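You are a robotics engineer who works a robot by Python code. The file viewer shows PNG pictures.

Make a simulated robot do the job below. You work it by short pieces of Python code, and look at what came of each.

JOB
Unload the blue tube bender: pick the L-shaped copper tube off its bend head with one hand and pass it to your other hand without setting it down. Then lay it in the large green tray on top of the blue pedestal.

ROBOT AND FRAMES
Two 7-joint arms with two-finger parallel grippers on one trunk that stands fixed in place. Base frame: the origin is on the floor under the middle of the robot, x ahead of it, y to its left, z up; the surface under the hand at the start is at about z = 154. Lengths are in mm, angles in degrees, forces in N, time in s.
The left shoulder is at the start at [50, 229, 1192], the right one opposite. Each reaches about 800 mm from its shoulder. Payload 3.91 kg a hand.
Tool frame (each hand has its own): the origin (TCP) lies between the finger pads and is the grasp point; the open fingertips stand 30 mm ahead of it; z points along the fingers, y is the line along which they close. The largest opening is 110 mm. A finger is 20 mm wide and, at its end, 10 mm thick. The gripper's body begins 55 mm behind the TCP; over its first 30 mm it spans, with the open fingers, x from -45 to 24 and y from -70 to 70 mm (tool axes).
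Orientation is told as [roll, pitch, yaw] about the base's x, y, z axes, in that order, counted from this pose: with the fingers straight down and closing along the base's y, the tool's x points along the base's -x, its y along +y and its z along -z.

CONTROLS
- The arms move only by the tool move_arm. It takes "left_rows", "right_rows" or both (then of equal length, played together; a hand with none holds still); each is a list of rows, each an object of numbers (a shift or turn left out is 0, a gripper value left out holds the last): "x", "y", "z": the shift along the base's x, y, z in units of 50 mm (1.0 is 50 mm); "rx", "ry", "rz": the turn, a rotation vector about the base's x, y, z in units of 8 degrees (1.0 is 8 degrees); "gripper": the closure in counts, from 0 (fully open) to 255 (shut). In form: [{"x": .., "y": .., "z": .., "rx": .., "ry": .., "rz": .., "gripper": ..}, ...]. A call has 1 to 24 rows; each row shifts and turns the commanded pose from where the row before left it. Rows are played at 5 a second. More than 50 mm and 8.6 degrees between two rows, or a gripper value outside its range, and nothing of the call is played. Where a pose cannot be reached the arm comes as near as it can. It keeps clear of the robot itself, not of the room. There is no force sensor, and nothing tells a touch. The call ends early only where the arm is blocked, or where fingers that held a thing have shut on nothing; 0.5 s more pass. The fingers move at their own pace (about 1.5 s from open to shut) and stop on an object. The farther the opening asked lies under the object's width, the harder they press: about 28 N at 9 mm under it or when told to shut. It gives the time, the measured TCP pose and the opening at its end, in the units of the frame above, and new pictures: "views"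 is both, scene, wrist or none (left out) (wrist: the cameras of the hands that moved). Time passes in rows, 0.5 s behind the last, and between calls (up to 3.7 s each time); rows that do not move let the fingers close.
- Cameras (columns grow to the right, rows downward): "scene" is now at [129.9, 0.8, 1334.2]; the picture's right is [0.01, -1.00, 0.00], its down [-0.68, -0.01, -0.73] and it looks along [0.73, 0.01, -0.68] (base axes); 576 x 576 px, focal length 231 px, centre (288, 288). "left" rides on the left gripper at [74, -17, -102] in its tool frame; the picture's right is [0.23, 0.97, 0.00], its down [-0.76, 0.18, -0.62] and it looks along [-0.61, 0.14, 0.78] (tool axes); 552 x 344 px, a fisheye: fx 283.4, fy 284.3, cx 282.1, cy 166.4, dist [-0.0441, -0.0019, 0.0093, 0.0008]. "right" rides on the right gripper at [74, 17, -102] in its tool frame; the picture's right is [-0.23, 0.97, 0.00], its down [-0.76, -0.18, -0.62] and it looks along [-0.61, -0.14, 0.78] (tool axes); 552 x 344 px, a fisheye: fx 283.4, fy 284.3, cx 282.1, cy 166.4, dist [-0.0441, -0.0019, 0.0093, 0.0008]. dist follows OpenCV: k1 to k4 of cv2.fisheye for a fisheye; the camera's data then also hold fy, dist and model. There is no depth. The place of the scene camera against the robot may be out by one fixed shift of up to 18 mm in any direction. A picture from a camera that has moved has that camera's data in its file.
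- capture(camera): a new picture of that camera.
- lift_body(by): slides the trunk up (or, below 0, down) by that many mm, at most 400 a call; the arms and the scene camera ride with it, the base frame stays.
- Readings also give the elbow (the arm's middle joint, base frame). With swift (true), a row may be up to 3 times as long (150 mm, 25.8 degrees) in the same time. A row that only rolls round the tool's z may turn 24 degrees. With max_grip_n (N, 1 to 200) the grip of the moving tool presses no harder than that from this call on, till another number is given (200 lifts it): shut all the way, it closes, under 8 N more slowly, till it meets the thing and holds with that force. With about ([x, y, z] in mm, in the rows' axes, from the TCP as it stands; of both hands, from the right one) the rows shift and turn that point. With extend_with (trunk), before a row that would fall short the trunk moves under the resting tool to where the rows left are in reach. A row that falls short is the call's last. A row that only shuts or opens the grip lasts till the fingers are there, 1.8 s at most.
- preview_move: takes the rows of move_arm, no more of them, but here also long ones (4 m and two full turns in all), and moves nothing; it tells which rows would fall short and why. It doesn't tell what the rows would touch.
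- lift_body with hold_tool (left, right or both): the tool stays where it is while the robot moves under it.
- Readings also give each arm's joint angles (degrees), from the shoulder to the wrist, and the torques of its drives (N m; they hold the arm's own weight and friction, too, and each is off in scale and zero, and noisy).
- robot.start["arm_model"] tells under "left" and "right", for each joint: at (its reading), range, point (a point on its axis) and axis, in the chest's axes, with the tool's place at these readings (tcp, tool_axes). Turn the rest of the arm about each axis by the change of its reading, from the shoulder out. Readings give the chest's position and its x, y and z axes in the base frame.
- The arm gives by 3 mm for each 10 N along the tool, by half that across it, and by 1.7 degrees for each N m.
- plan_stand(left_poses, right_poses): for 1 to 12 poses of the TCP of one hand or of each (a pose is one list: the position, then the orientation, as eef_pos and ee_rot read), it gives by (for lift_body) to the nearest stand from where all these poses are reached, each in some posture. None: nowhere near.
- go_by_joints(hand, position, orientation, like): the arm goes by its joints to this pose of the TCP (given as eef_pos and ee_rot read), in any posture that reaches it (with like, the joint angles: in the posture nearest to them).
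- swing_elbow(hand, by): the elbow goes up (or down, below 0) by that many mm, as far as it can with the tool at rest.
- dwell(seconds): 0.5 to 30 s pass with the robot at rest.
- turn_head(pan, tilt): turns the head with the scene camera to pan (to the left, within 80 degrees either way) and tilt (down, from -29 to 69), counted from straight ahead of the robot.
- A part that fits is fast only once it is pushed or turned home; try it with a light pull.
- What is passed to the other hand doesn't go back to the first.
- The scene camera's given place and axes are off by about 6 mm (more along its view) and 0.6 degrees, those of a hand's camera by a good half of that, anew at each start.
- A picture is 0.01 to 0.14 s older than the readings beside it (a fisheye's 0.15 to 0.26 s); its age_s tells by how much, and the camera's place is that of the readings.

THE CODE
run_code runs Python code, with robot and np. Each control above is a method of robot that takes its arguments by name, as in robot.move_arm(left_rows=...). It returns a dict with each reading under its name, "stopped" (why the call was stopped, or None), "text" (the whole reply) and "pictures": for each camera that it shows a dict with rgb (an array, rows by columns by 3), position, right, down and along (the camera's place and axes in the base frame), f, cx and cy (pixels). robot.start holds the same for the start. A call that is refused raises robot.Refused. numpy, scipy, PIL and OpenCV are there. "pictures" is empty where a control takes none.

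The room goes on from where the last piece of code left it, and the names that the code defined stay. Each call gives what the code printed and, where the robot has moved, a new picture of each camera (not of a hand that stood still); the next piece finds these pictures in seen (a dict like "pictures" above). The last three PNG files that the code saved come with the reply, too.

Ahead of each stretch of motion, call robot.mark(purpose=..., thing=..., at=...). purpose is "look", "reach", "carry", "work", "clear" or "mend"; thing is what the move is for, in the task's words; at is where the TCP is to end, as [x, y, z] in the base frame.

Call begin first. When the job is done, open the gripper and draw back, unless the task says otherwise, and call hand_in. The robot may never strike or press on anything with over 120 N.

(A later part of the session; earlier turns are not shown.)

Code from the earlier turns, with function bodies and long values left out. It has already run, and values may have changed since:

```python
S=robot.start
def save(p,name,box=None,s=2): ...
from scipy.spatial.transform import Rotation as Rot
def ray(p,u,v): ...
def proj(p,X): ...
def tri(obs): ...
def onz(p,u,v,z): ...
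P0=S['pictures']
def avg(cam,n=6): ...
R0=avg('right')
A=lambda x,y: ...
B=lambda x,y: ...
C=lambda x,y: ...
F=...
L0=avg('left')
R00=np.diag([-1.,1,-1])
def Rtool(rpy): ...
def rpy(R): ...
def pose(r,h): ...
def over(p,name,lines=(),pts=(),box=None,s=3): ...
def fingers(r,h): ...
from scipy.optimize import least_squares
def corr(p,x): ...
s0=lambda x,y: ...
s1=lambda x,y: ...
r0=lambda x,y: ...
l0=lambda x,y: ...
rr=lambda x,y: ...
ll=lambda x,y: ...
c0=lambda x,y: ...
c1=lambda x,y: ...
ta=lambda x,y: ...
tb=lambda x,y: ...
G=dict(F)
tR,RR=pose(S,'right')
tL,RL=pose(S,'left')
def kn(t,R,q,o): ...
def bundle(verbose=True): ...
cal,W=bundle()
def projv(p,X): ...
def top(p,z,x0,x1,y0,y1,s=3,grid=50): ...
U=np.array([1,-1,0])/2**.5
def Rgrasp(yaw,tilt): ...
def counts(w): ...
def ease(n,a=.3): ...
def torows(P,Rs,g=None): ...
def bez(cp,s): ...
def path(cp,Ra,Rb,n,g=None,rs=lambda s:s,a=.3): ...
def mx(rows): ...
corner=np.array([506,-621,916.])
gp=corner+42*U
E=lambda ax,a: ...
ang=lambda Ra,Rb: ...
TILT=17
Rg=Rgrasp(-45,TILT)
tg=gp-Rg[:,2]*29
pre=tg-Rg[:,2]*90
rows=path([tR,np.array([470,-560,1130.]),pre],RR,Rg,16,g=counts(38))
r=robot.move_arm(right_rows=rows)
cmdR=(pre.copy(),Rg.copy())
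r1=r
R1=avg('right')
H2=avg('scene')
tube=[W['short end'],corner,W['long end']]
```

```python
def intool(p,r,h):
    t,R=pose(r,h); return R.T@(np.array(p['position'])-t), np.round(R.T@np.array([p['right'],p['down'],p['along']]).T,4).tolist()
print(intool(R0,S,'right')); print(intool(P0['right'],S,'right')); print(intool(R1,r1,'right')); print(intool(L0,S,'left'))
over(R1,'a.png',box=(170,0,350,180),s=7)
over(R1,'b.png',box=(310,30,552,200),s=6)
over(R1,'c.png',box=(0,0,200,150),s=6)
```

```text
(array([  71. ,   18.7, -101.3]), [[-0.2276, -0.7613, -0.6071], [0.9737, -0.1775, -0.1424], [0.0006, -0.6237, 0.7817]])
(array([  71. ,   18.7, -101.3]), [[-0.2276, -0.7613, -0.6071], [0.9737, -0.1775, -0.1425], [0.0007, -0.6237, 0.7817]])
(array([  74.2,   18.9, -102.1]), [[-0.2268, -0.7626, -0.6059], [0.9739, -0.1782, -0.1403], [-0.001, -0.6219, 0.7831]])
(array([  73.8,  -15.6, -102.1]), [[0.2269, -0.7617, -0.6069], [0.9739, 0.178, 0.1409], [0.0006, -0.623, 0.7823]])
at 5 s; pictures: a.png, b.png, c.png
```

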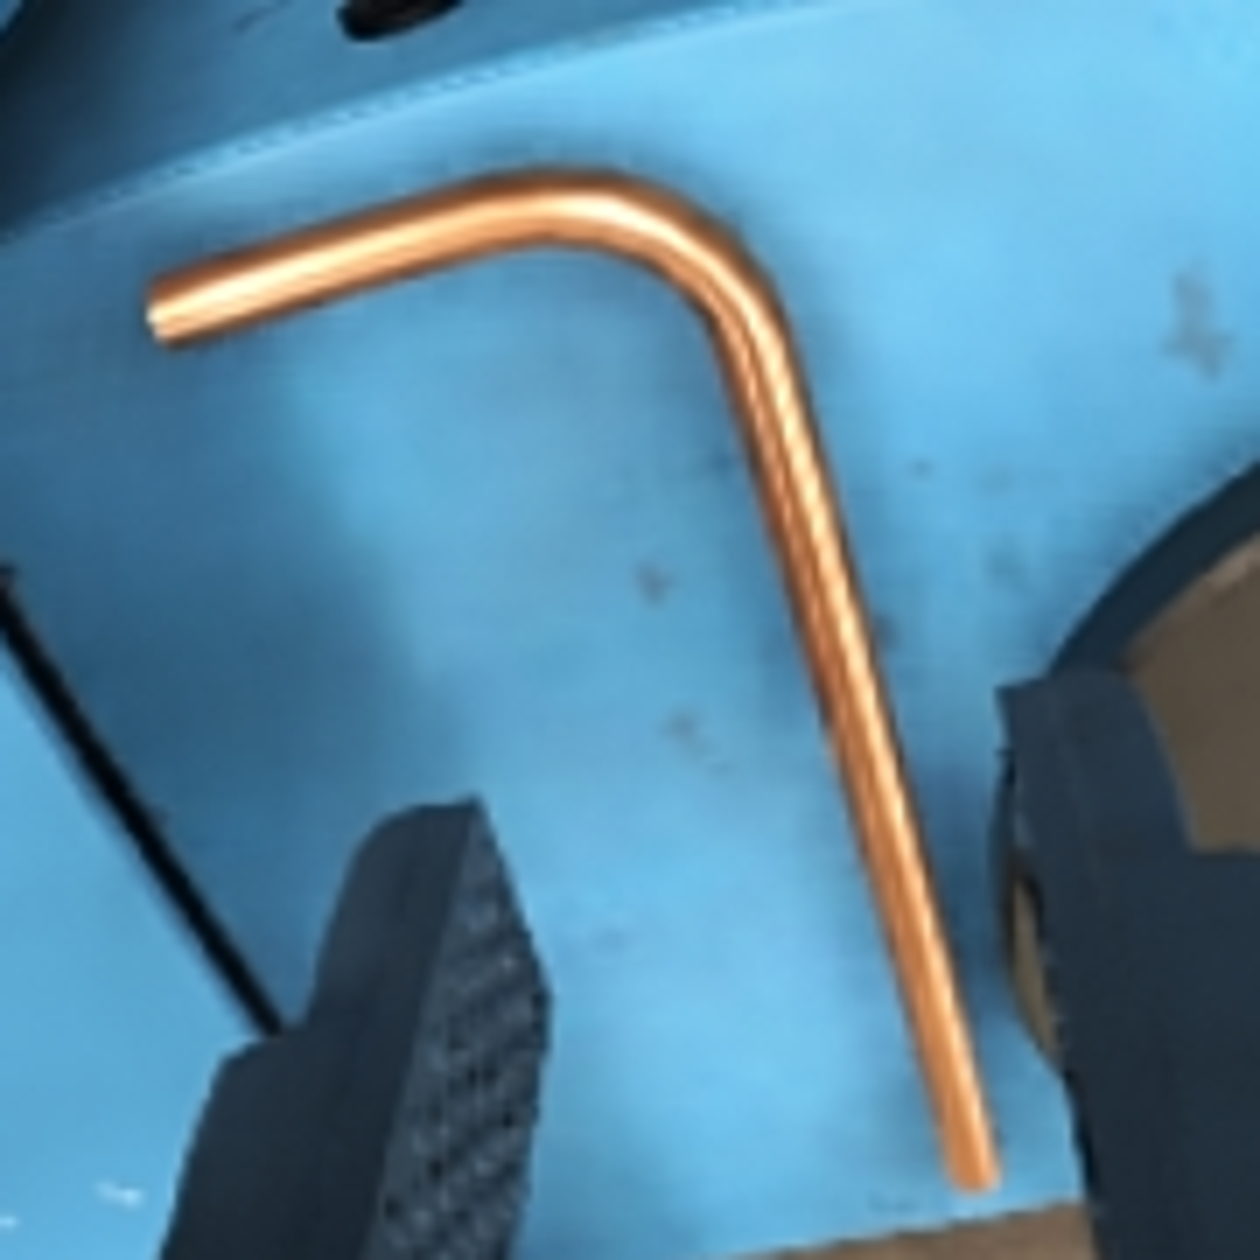

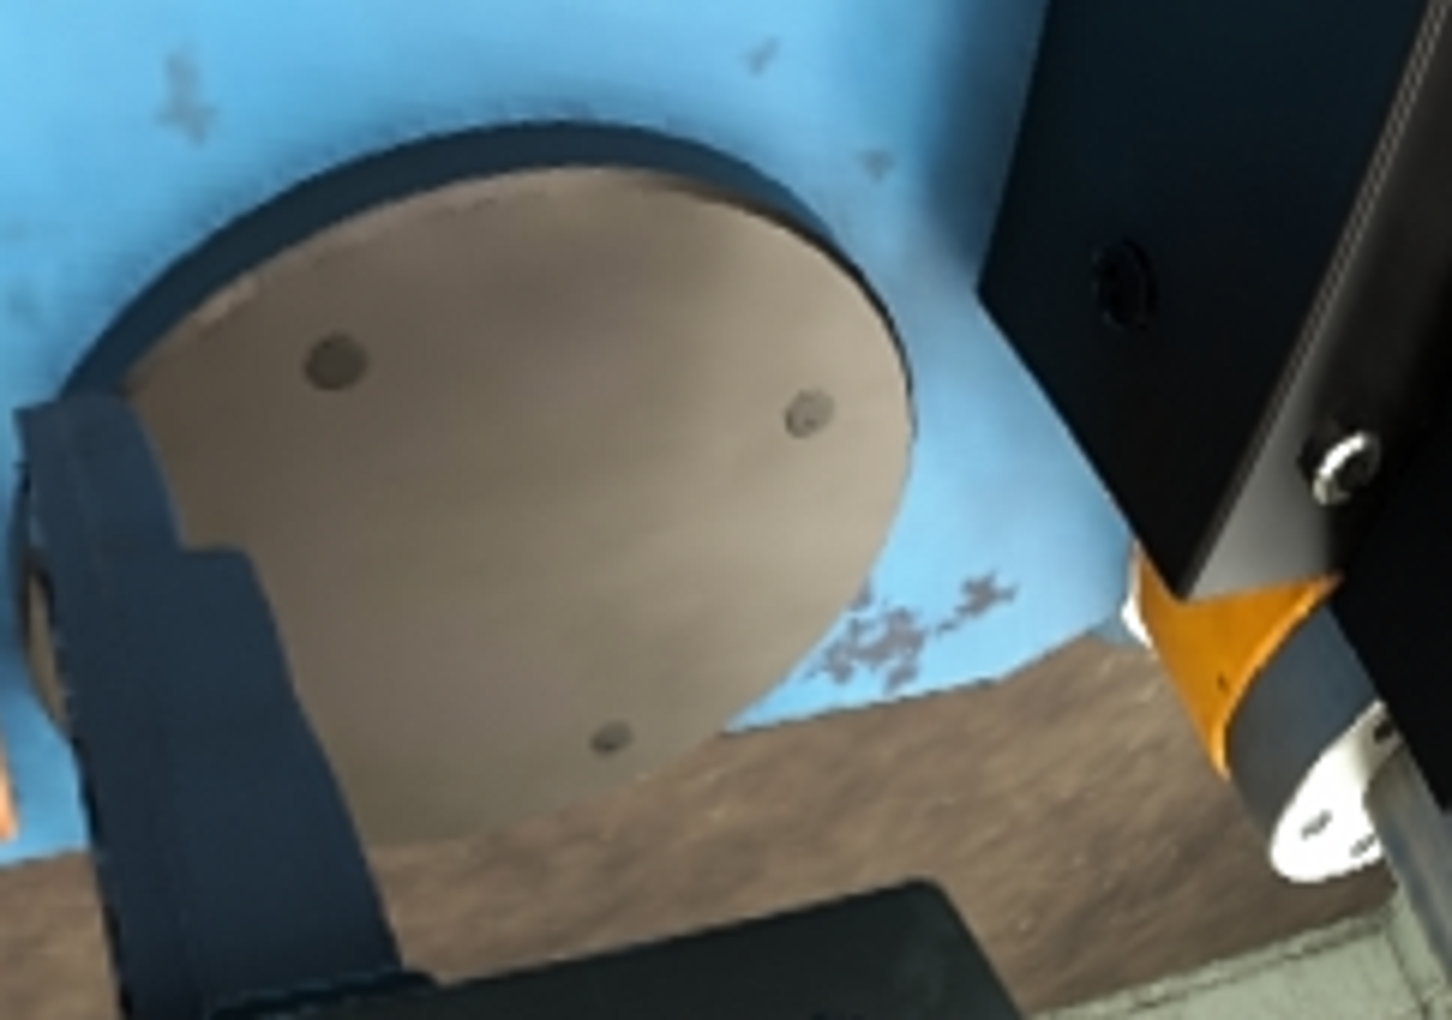

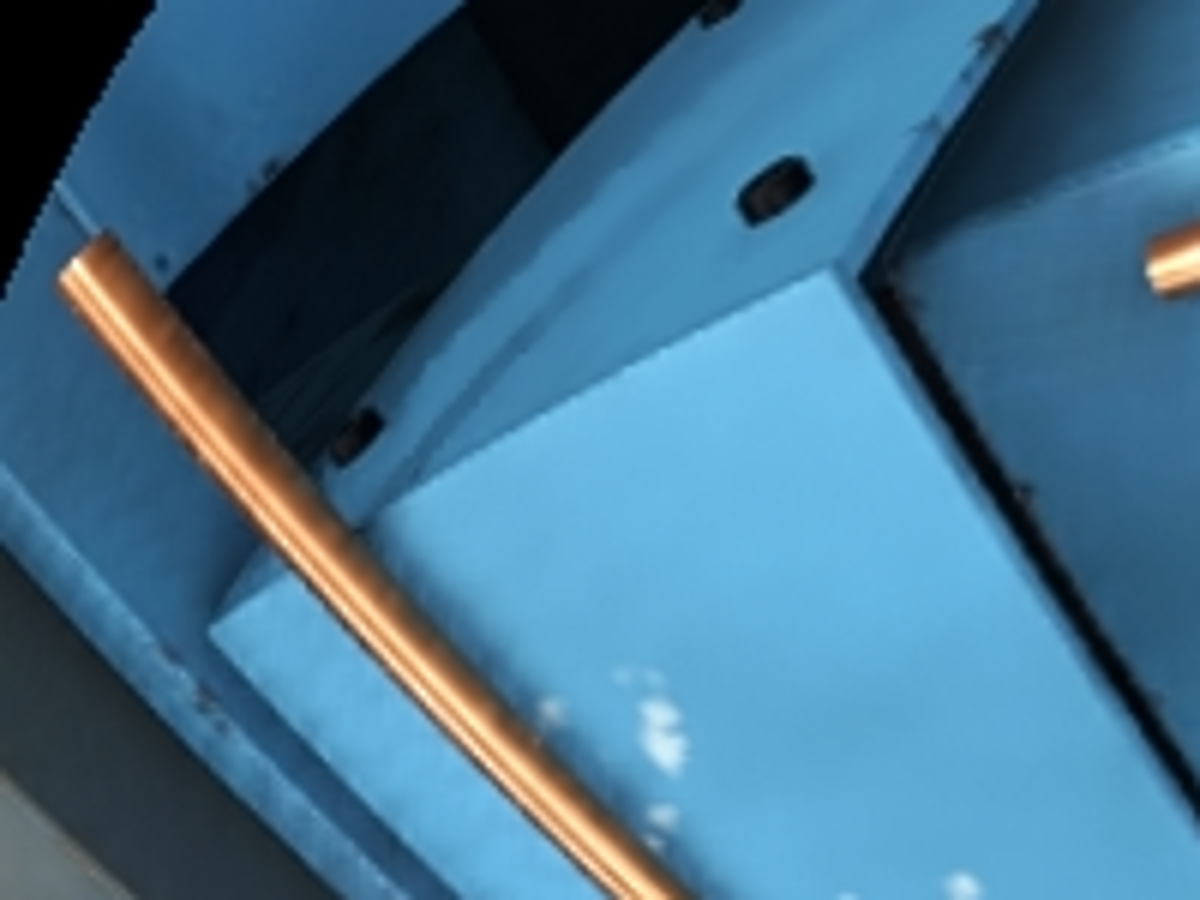

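```python
MOUNT={'right':(np.array([74,17,-102.]),np.array([[-0.2272,-0.7619,-0.6065],[0.9738,-0.1779,-0.1413],[0,-0.6228,0.7824]])),
       'left':(np.array([74,-17,-102.]),np.array([[0.2272,-0.7619,-0.6065],[0.9738,0.1779,0.1413],[0,-0.6228,0.7824]]))}
def tie(p,r,h):
    t,R=pose(r,h); m,M=MOUNT[h]
    p['given']=p.get('given',p['position']); p['position']=t+R@m; p['right'],p['down'],p['along']=(R@M).T; p['cam']=h; p['pose']=(t,R); return p
tie(R0,S,'right');tie(L0,S,'left');tie(R1,r1,'right')
a1=lambda x,y:(R1,170+x/7-.5,y/7-.5); b1=lambda x,y:(R1,310+x/6-.5,30+y/6-.5); d1=lambda x,y:(R1,x/6-.5,y/6-.5)
h2=lambda x,y:(H2,180+x/5,130+y/5)
G['short end']=F['short end']+[a1(157,316)]; G['long end']=F['long end']+[a1(974,1178)]
G['disc h1']=F['disc h1']+[b1(335,362)]
G['disc h3']=[A(175,446),C(198,273),b1(809,413)]; G['disc h4']=[A(229,361),C(333,207),b1(610,738)]
G['block near corner']=F['block near corner']+[d1(833,263)]
G['block hole']=F['block hole']+[d1(775,190)]
G['block hole2']=[B(110,155),d1(356,436)]
G['block c3']=[B(19,186),d1(210,630),h2(823,704)]
G['straight end']=[B(72,89),d1(85,256),h2(798,745)]
G['bolt3']=[c0(1262,376),c1(1130,819),b1(1346,467)]
G['spot']=[B(637,573),a1(1197,335),C(462,517)]
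t1,Rr1=pose(r1,'right'); w=r1['right_gripper_width']/2
kn(t1,Rr1,(10,-w,30),a1(476,796));kn(t1,Rr1,(-10,-w,30),a1(552,995));kn(t1,Rr1,(10,w,30),a1(997,690))
cal,W=bundle()
p=corr(R1,cal)
for z in (912,916):
    print(z,[np.linalg.norm(onz(p,*a1(*a)[1:],z)-onz(p,*a1(*b)[1:],z)).round(1) for a,b in [((738,400),(809,382)),((788,600),(857,583)),((390,211),(408,282))]])
    print([onz(p,*a1(*a)[1:],z) for a in [(157,316),(399,246),(773,391),(822,591),(974,1178)]])
```

```text
rms 0.5095155678070593
[4.36, -0.46, -0.29, 0.04, 0.31, -0.09, 1.89, -0.1, 3.48, -0.41, 0.09, 0.13, 0.45, 0.86, 7.95, 0.13, 0.1, 0.1, -2.73, -9.3, 1.13]
short end [ 464.1 -664.3  914.6] [0.5 1.2 1.6] [0.2, 0.1, 0.4, 0.2]
long end [ 644.  -759.   914.6] [3.7 4.7 3.5] [0.5, 0.7, 0.4, 0.6]
hole1 [ 473.7 -628.9  883.5] [2.1 4.4 3.8] [0.2, 0.0, 0.2]
hole2 [ 530.6 -573.2  882.9] [2.8 4.4 4.2] [0.2, 0.1, 0.2]
hole1b [ 473.6 -628.2  809.3] [2.2 4.5 4.5] [0.1, 0.1, 0.2]
hole2b [ 531.5 -574.2  806.9] [2.9 4.5 5.1] [0.2, 0.1, 0.2]
disc h1 [ 606.2 -628.   924.6] [1.4 1.1 1.6] [0.1, 0.2, 0.1, 0.0]
disc h2 [ 649.4 -706.2  924.2] [5.8 8.3 5.5] [0.1, 0.0, 0.1]
block near corner [ 429.7 -649.3  956.1] [0.5 1.3 1.8] [0.3, 0.5, 0.1]
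block far corner [ 614.8 -834.4  956.5] [ 5.4 10.5  5.5] [0.0, 0.0]
block hole [ 414.3 -662.7  926.6] [0.5 1.2 1.6] [0.1, 0.1, 0.0]
sb1 [1487.5  125.4   33.5] [20.4  4.1 20.1] [0.2, 0.2, 0.3, 0.2]
sb2 [1532.9  -22.4   27.5] [21.6  2.7 20.7] [0.3, 0.2, 0.4, 0.2]
pb1 [762.1 433.9  15.8] [ 6.4  6.3 15. ] [0.2, 0.3, 0.1]
pb2 [557.6 275.5  12.9] [ 4.1  4.1 13.8] [0.3, 0.2, 0.2]
pb3 [397.8 477.6  22.2] [ 3.4  6.9 18.4] [0.0, 0.0]
ph1 [ 559.9 -290.8  156.9] [ 3.5  2.4 10.3] [0.3, 0.3, 0.3, 0.1]
ph2 [ 506.8 -362.9  145.6] [ 3.9  3.2 13.1] [0.2, 0.2, 0.3]
ph3 [ 429.1 -442.5  142.7] [ 3.2  4.  13.4] [0.4, 0.3, 0.3]
ph4 [ 469.9 -199.4  153.7] [ 3.4  1.7 11.9] [0.1, 0.2, 0.3]
fc [812.3 351.2 142.6] [ 6.5  4.6 11.9] [0.1, 0.3, 0.3, 0.3]
bolt1 [ 579.6 -397.9  987.6] [3.4 2.8 3.5] [0.2, 0.2, 0.1]
bolt2 [ 639.4 -457.6  985.1] [5.4 4.5 4.5] [0.2, 0.2, 0.0]
t1 [626.3 199.3 903.5] [3.5 2.1 4.7] [0.3, 0.2]
t2 [321.  507.5 903. ] [1.3 3.5 3.1] [0.2, 0.3]
t3 [529.6 717.5 899.3] [4.2 9.1 6. ] [0.4, 0.7]
t3f [525.9 706.8 874.9] [3.3 7.1 4.7] [0.1, 0.2]
t4f [823.3 402.4 877.8] [9.9 7.3 8.2] [0.3, 0.2]
disc h3 [ 683.7 -585.8  924.7] [2.  0.9 1.6] [0.4, 0.2, 0.0]
disc h4 [ 726.4 -663.9  924.4] [2.9 1.7 1.9] [0.1, 0.2, 0.0]
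block hole2 [ 353.6 -723.3  926.2] [1.  1.9 1.9] [0.0, 0.0]
block c3 [ 342.4 -737.2  956.7] [1.2 2.2 1.7] [0.5, 0.1, 0.6]
straight end [ 329.8 -672.2  960.9] [0.8 1.  1.1] [0.2, 0.1, 0.5]
bolt3 [ 694.4 -513.1  986.7] [1.5 0.6 0.9] [0.1, 0.2, 0.0]
spot [ 569.5 -613.2  908. ] [1.1 0.9 1.7] [0.3, 0.0, 0.4]
b0 [ 22.8 -45.6 -62.3]
b1 [ 22.7 -25.  -62.4]
b2 [ 22.8  25.1 -62.4]
b3 [ 22.8  45.7 -62.5]
[0.4, 1.1, 0.1, 0.9, 0.5, 0.6, 0.8, 0.8, 0.3, 0.3, 0.7, 2.3, 1.6, 0.8, 1.0, 0.6, 1.6, 2.0, 2.1]
912 [np.float64(8.3), np.float64(8.8), np.float64(9.3)]
[array([ 464.4, -665.8,  912. ]), array([ 485.1, -646.3,  912. ]), array([ 530.6, -644. ,  912. ]), array([ 551.7, -666.2,  912. ]), array([ 645.6, -761.3,  912. ])]
916 [np.float64(8.1), np.float64(8.6), np.float64(9.1)]
[array([ 464.2, -663.3,  916. ]), array([ 484.4, -644.2,  916. ]), array([ 529. , -641.9,  916. ]), array([ 549.7, -663.7,  916. ]), array([ 641.6, -756.7,  916. ])]
at 5 s; pictures: none, as the robot has not moved
```

```python
zt=914.3
pa=onz(p,*a1(773,391)[1:],zt); pb=onz(p,*a1(974,1178)[1:],zt); Ut=(pb-pa)/np.linalg.norm(pb-pa)
ps=onz(p,*a1(399,246)[1:],zt); corner=pa+Ut*((ps-pa)@Ut)
yaw=np.degrees(np.arctan2(Ut[1],Ut[0])); print(corner,yaw,np.linalg.norm(pb-corner))
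gp=corner+44*Ut; Rg=Rgrasp(yaw,TILT); tg=gp-Rg[:,2]*29; p2=tg-Rg[:,2]*22
print(gp,tg,p2)
rows=path([cmdR[0],p2],cmdR[1],Rg,5); print(mx(rows))
r=robot.move_arm(right_rows=rows); print(r['text']); cmdR=(p2.copy(),Rg.copy()); r2=r
R2=tie(avg('right'),r2,'right'); print(R2['given']-R2['position'])
tube=[W['short end'],corner,pb]
over(corr(R2,cal),'a.png',[tube]+fingers(r,'right'),pts=[gp],s=3)
over(R2,'b.png',box=(140,20,360,260),s=6)
```

```text
[ 508.8 -621.5  914.3] -45.56565815995142 192.14341789073433
[ 539.6 -652.9  914.3] [ 533.7 -646.8  942. ] [ 529.2 -642.2  963.1]
(np.float64(19.4), np.float64(0.2))
time_s: 6.8
left_eef_pos: [462.1, 77.0, 1192.1]
left_ee_rot: [0.0, -0.1, 0.1]
left_gripper_width: 110.0
left_joint angles: [123.6, 22.2, -102.5, 84.6, -59.5, 94.1, -119.9]
left_joint torques: [11.95, 0.14, 4.91, -3.54, 0.15, 0.03, -0.02]
left_elbow: [295.3, 328.0, 1349.4]
right_eef_pos: [529.2, -642.3, 962.5]
right_ee_rot: [-0.2, -17.0, -45.3]
right_gripper_width: 37.5
right_joint angles: [82.8, 62.1, -87.9, 44.9, -98.0, 69.8, -150.1]
right_joint torques: [12.18, 1.7, 3.77, -0.15, -0.38, -0.19, 0.03]
right_elbow: [213.6, -494.7, 1171.9]
right joints allow a turn about the tool's z of: [320.0, -20.0]
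trunk travel left (down, up): [-412.0, 91.0]
chest position: [0.5, 0.7, 1191.0]
chest axes: [[1.0, 0.0, 0.0], [0.0, 1.0, 0.0], [0.0, 0.0, 1.0]]
head pan, tilt: [-52.1, 35.0]
[ 1.8  1.1 -0.1]
at 7 s; pictures: scene, right, a.png, b.png
```

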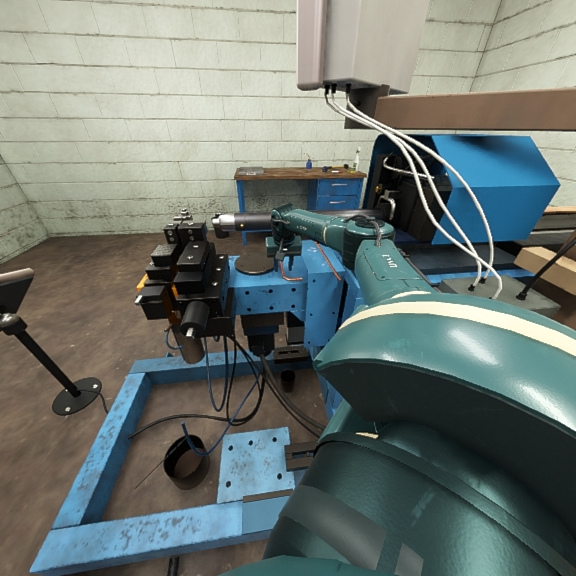

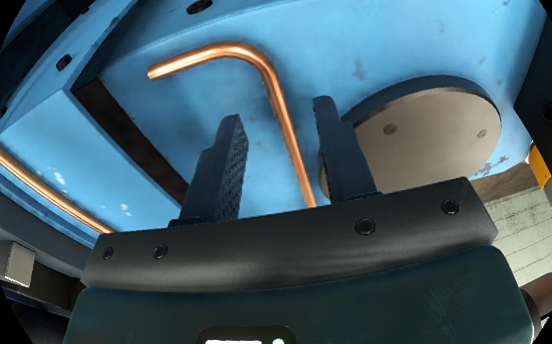

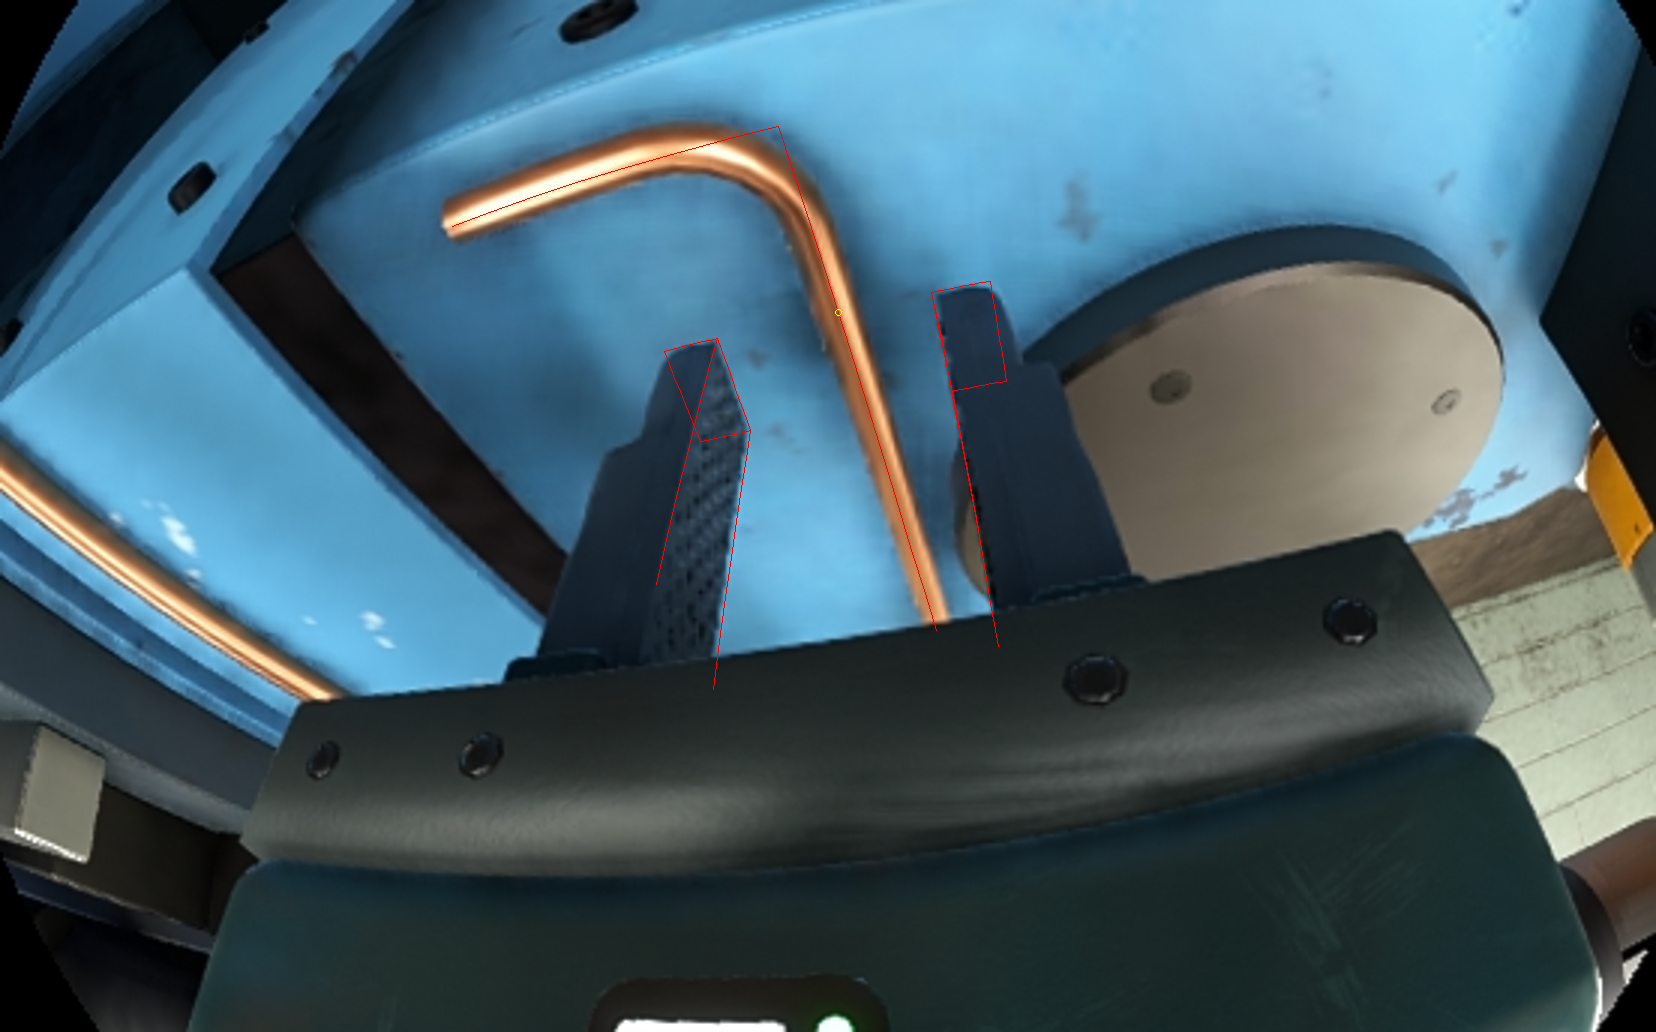

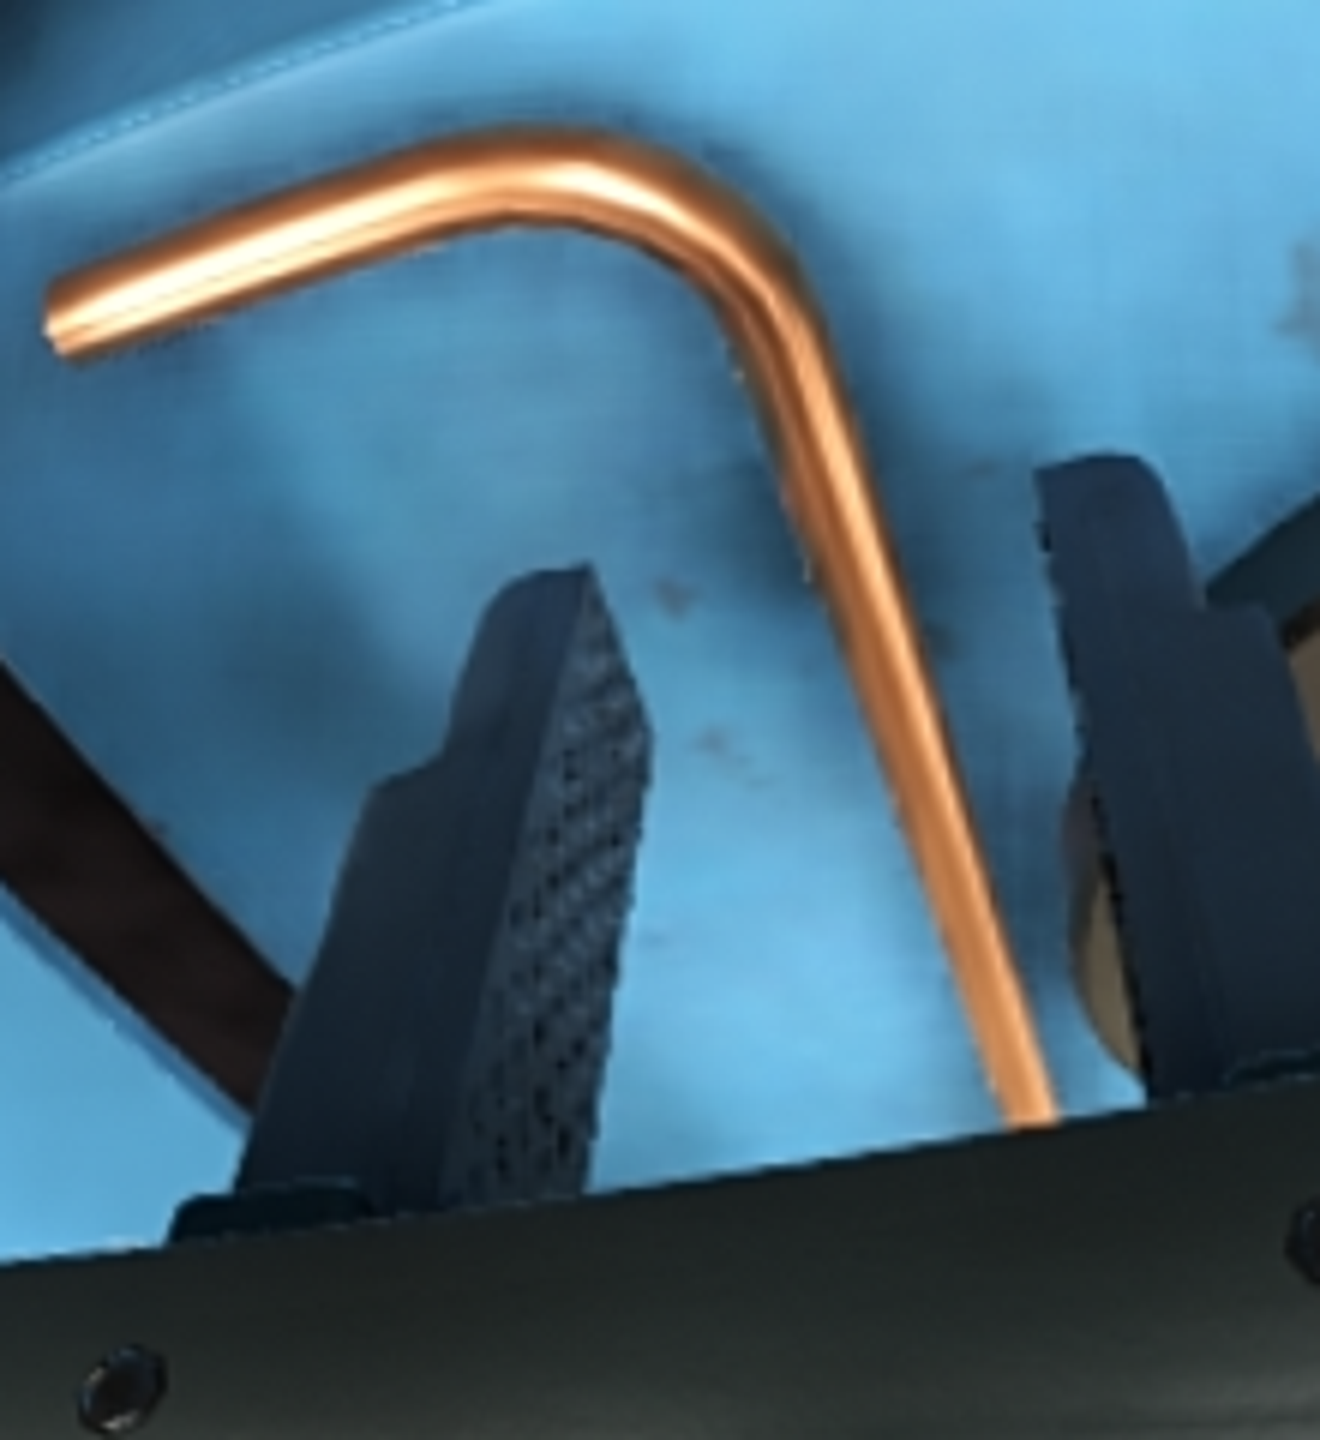

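```python
a2=lambda x,y:(R2,140+x/6-.5,20+y/6-.5); f2=lambda x,y:(R2,x/3-.5,y/3-.5)
N={'short end':a2(57,322),'disc h1':f2(1170,386),'disc h3':f2(1446,402),'block near corner':f2(188,266),'block hole':f2(191,187),'spot':f2(1077,217)}
for k,o in N.items(): G[k]=G[k]+[o]
G['sp2']=[a1(654,582),a2(675,597)];G['sp3']=[a1(683,727),a2(713,743)];G['sp4']=[b1(759,56),f2(1447,183)];G['sp5']=[b1(876,163),f2(1498,247)];G['sp6']=[a1(922,467),a2(980,469)]
for k in G:
    o=[(corr(q,cal),u,v) for q,u,v in G[k] if q is R1 or q is R2]
    if len(o)==2: print(k,tri(o))
cal,W=bundle(False); print(np.round(cal,2).tolist())
for k in ['short end','long end','spot','sp2','sp3','sp4','sp5','sp6','disc h1','disc h3']: print(k,W[k])
p=corr(R2,cal); t2,Rr2=pose(r2,'right')
for z in (912,914):
    print(z,[np.linalg.norm(onz(p,*a2(*a)[1:],z)-onz(p,*a2(*b)[1:],z)).round(1) for a,b in [((822,600),(907,572)),((890,800),(962,777))]],[Rr2.T@(onz(p,*a2(*a)[1:],z)-t2) for a in [(865,586),(926,788),(1030,1115)]])
```

```text
short end (array([ 463.7, -662.9,  915.9]), [0.6, 0.6])
disc h1 (array([ 607.2, -627.9,  923.6]), [0.6, 0.6])
block near corner (array([ 429.6, -648.5,  956.9]), [0.3, 0.3])
block hole (array([ 414.5, -660.7,  928.9]), [0.5, 0.5])
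disc h3 (array([ 681.1, -584.7,  926.6]), [0.6, 0.6])
spot (array([ 570.7, -613.5,  906.2]), [0.4, 0.4])
sp2 (array([ 535.3, -678.8,  906.4]), [0.0, 0.0])
sp3 (array([ 550.5, -697.8,  907.6]), [0.1, 0.1])
sp4 (array([ 626.1, -550.3,  915.3]), [0.8, 0.8])
sp5 (array([ 662.7, -547.7,  911.6]), [0.7, 0.7])
sp6 (array([ 554.4, -647.5,  906. ]), [0.1, 0.1])
[3.94, -0.59, -0.02, -0.02, 0.3, -0.12, 1.82, 0.27, 3.37, -0.26, 0.12, 0.09, 0.39, 1.2, 7.9, 0.26, 0.12, 0.1, -2.87, -9.83, 1.61]
short end [ 463.3 -662.8  915.7]
long end [ 643.1 -757.8  915. ]
spot [ 568.9 -612.3  908.5]
sp2 [ 534.8 -677.9  907.2]
sp3 [ 549.9 -696.9  908.2]
sp4 [ 625.3 -549.8  915.6]
sp5 [ 662.3 -547.2  911.6]
sp6 [ 553.5 -646.6  907.2]
disc h1 [ 605.4 -626.6  925.1]
disc h3 [ 682.2 -584.4  925.7]
912 [np.float64(9.6), np.float64(9.4)] [array([-12.8,   0.1,  56.7]), array([-47.2,  -0.2,  67.2]), array([-135.4,    0.4,   94.2])]
914 [np.float64(9.4), np.float64(9.3)] [array([-11.4,   0.4,  54.2]), array([-45.3,   0.1,  64.6]), array([-132.1,    0.7,   91.1])]
at 7 s; pictures: none, as the robot has not moved
```

```python
tg=p2+Rg[:,2]*22.8; print(tg)
rows=path([cmdR[0],tg],Rg,Rg,4)+[{'gripper':255}]
r=robot.move_arm(right_rows=rows); print(r['text']); cmdR=(tg.copy(),Rg.copy()); r3=r
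R3=tie(avg('right'),r3,'right')
over(corr(R3,cal),'a.png',[tube]+fingers(r,'right'),pts=[gp],s=3)
over(R3,'b.png',box=(120,20,360,240),s=5)
```

```text
[ 533.8 -647.   941.3]
time_s: 8.9
left_eef_pos: [461.3, 78.9, 1191.7]
left_ee_rot: [-0.1, -0.1, 0.1]
left_gripper_width: 110.0
left_joint angles: [123.5, 22.2, -102.5, 84.6, -59.5, 94.1, -119.9]
left_joint torques: [12.36, 0.02, 5.05, -3.8, 0.13, 0.05, -0.11]
left_elbow: [295.3, 328.0, 1349.4]
right_eef_pos: [530.3, -646.5, 944.4]
right_ee_rot: [0.0, -17.0, -45.5]
right_gripper_width: 8.1
right_joint angles: [80.3, 59.8, -87.4, 39.8, -96.5, 67.4, -152.7]
right_joint torques: [9.78, -0.3, 2.63, 0.21, 0.21, -0.15, -0.01]
right_elbow: [219.2, -484.1, 1166.4]
right joints allow a turn about the tool's z of: [320.0, -20.0]
trunk travel left (down, up): [-412.0, 91.0]
chest position: [-1.8, 0.5, 1191.8]
chest axes: [[1.0, 0.0, 0.0009], [0.0, 1.0, -0.0005], [-0.0009, 0.0005, 1.0]]
head pan, tilt: [-52.1, 35.0]
at 9 s; pictures: scene, right, a.png, b.png
```

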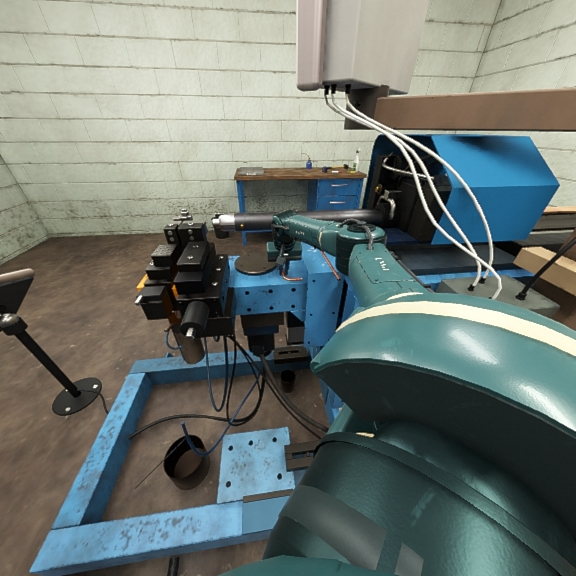

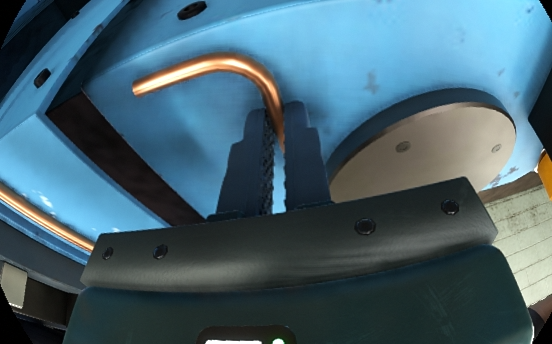

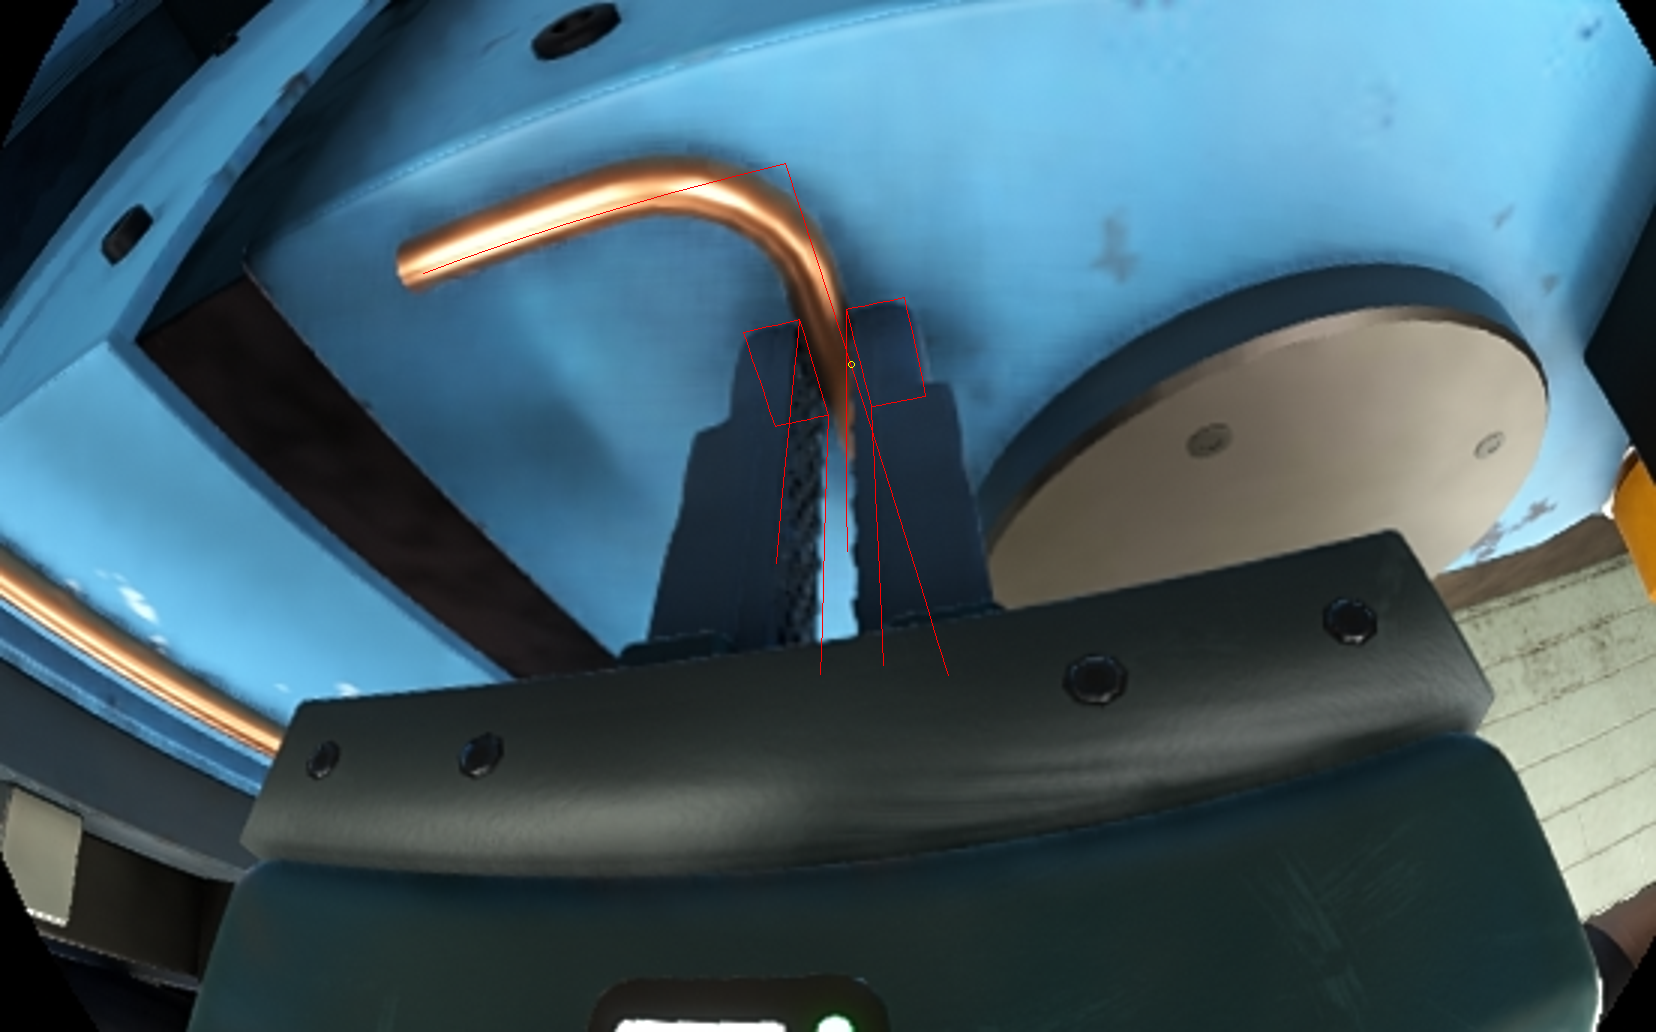

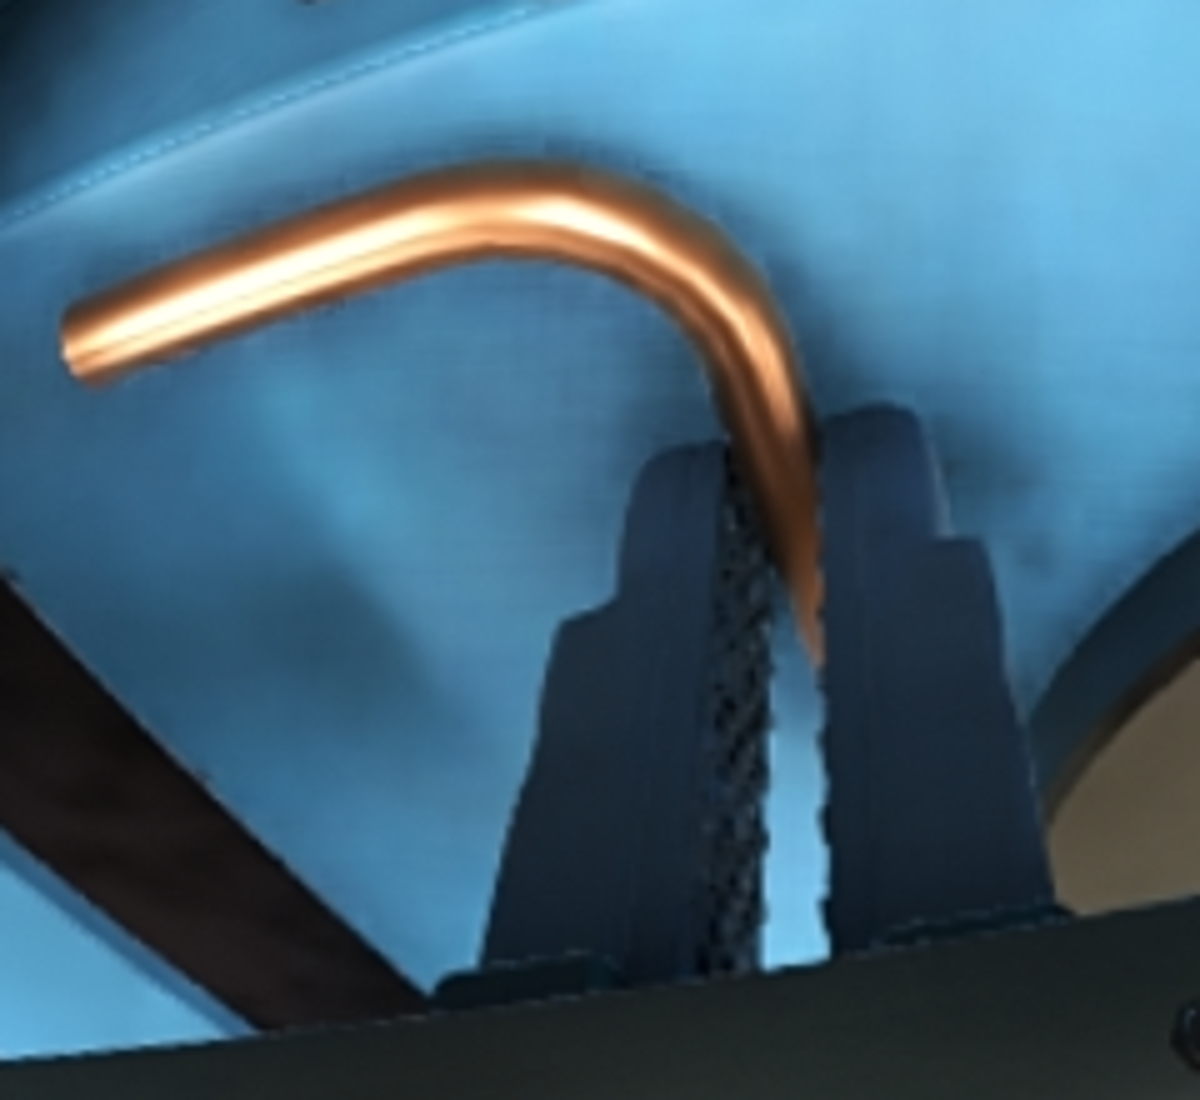

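```python
f3=lambda x,y:(x/3-.5,y/3-.5)
def pnp(p,obs):
    def res(x):
        q=dict(p); q['position']=p['position']+x[:3]; M=Rot.from_rotvec(np.radians(x[3:])).as_matrix()
        for k in('right','down','along'): q[k]=M@p[k]
        return np.r_[np.concatenate([proj(q,X)-uv for X,uv in obs])/.5,x[3:]/.2]
    s=least_squares(res,np.zeros(6)); return np.round(s.x,2).tolist(),np.sqrt(np.mean(s.fun**2))
print(pnp(corr(R3,cal),[(W['disc h1'],f3(1209,440)),(W['disc h3'],f3(1490,444)),(W['block near corner'],f3(107,338)),(W['block hole'],f3(127,234)),(W['spot'],f3(1115,258)),(W['sp5'],f3(1550,281))]), R3['given']-R3['position'])
p4=tg+np.array([0,0,45.])-Ut*15
robot.mark(purpose="carry",thing="L-shaped copper tube",at=[420,-30,1150])
r=robot.move_arm(right_rows=path([tg,tg+[0,0,28],p4],Rg,Rg,5)); print(r['text']); cmdR=(p4.copy(),Rg.copy()); r4=r; print(p4)
R4=tie(avg('right'),r4,'right'); H4=avg('scene');H4['cam']='scene'
over(R4,'b.png',box=(120,20,360,240),s=5)
over(H4,'a.png',box=(220,200,350,320),s=8)
```

```text
([1.48, -1.64, -1.05, 0.14, 0.06, -0.01], np.float64(0.6418231207790496)) [ 3.  -1.4  0.1]
time_s: 10.3
left_eef_pos: [461.8, 78.4, 1191.9]
left_ee_rot: [0.0, 0.0, 0.1]
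left_gripper_width: 110.0
left_joint angles: [123.4, 22.2, -102.6, 84.7, -59.5, 93.9, -119.8]
left_joint torques: [12.49, -0.17, 4.64, -3.73, 0.16, 0.14, -0.06]
left_elbow: [296.0, 329.0, 1351.1]
right_eef_pos: [521.6, -637.5, 986.1]
right_ee_rot: [-0.2, -16.9, -45.5]
right_gripper_width: 8.1
right_joint angles: [86.5, 64.9, -89.7, 50.0, -98.3, 72.4, -147.9]
right_joint torques: [12.32, 0.3, 4.35, -0.48, -0.27, -0.04, -0.06]
right_elbow: [200.0, -500.9, 1183.6]
right joints allow a turn about the tool's z of: [320.0, -20.0]
trunk travel left (down, up): [-412.0, 91.0]
chest position: [0.2, -0.3, 1191.8]
chest axes: [[1.0, 0.0, 0.0], [0.0, 1.0, 0.0001], [0.0, -0.0001, 1.0]]
head pan, tilt: [-52.1, 35.0]
[ 523.3 -636.3  986.3]
at 10 s; pictures: scene, right, b.png, a.png
```

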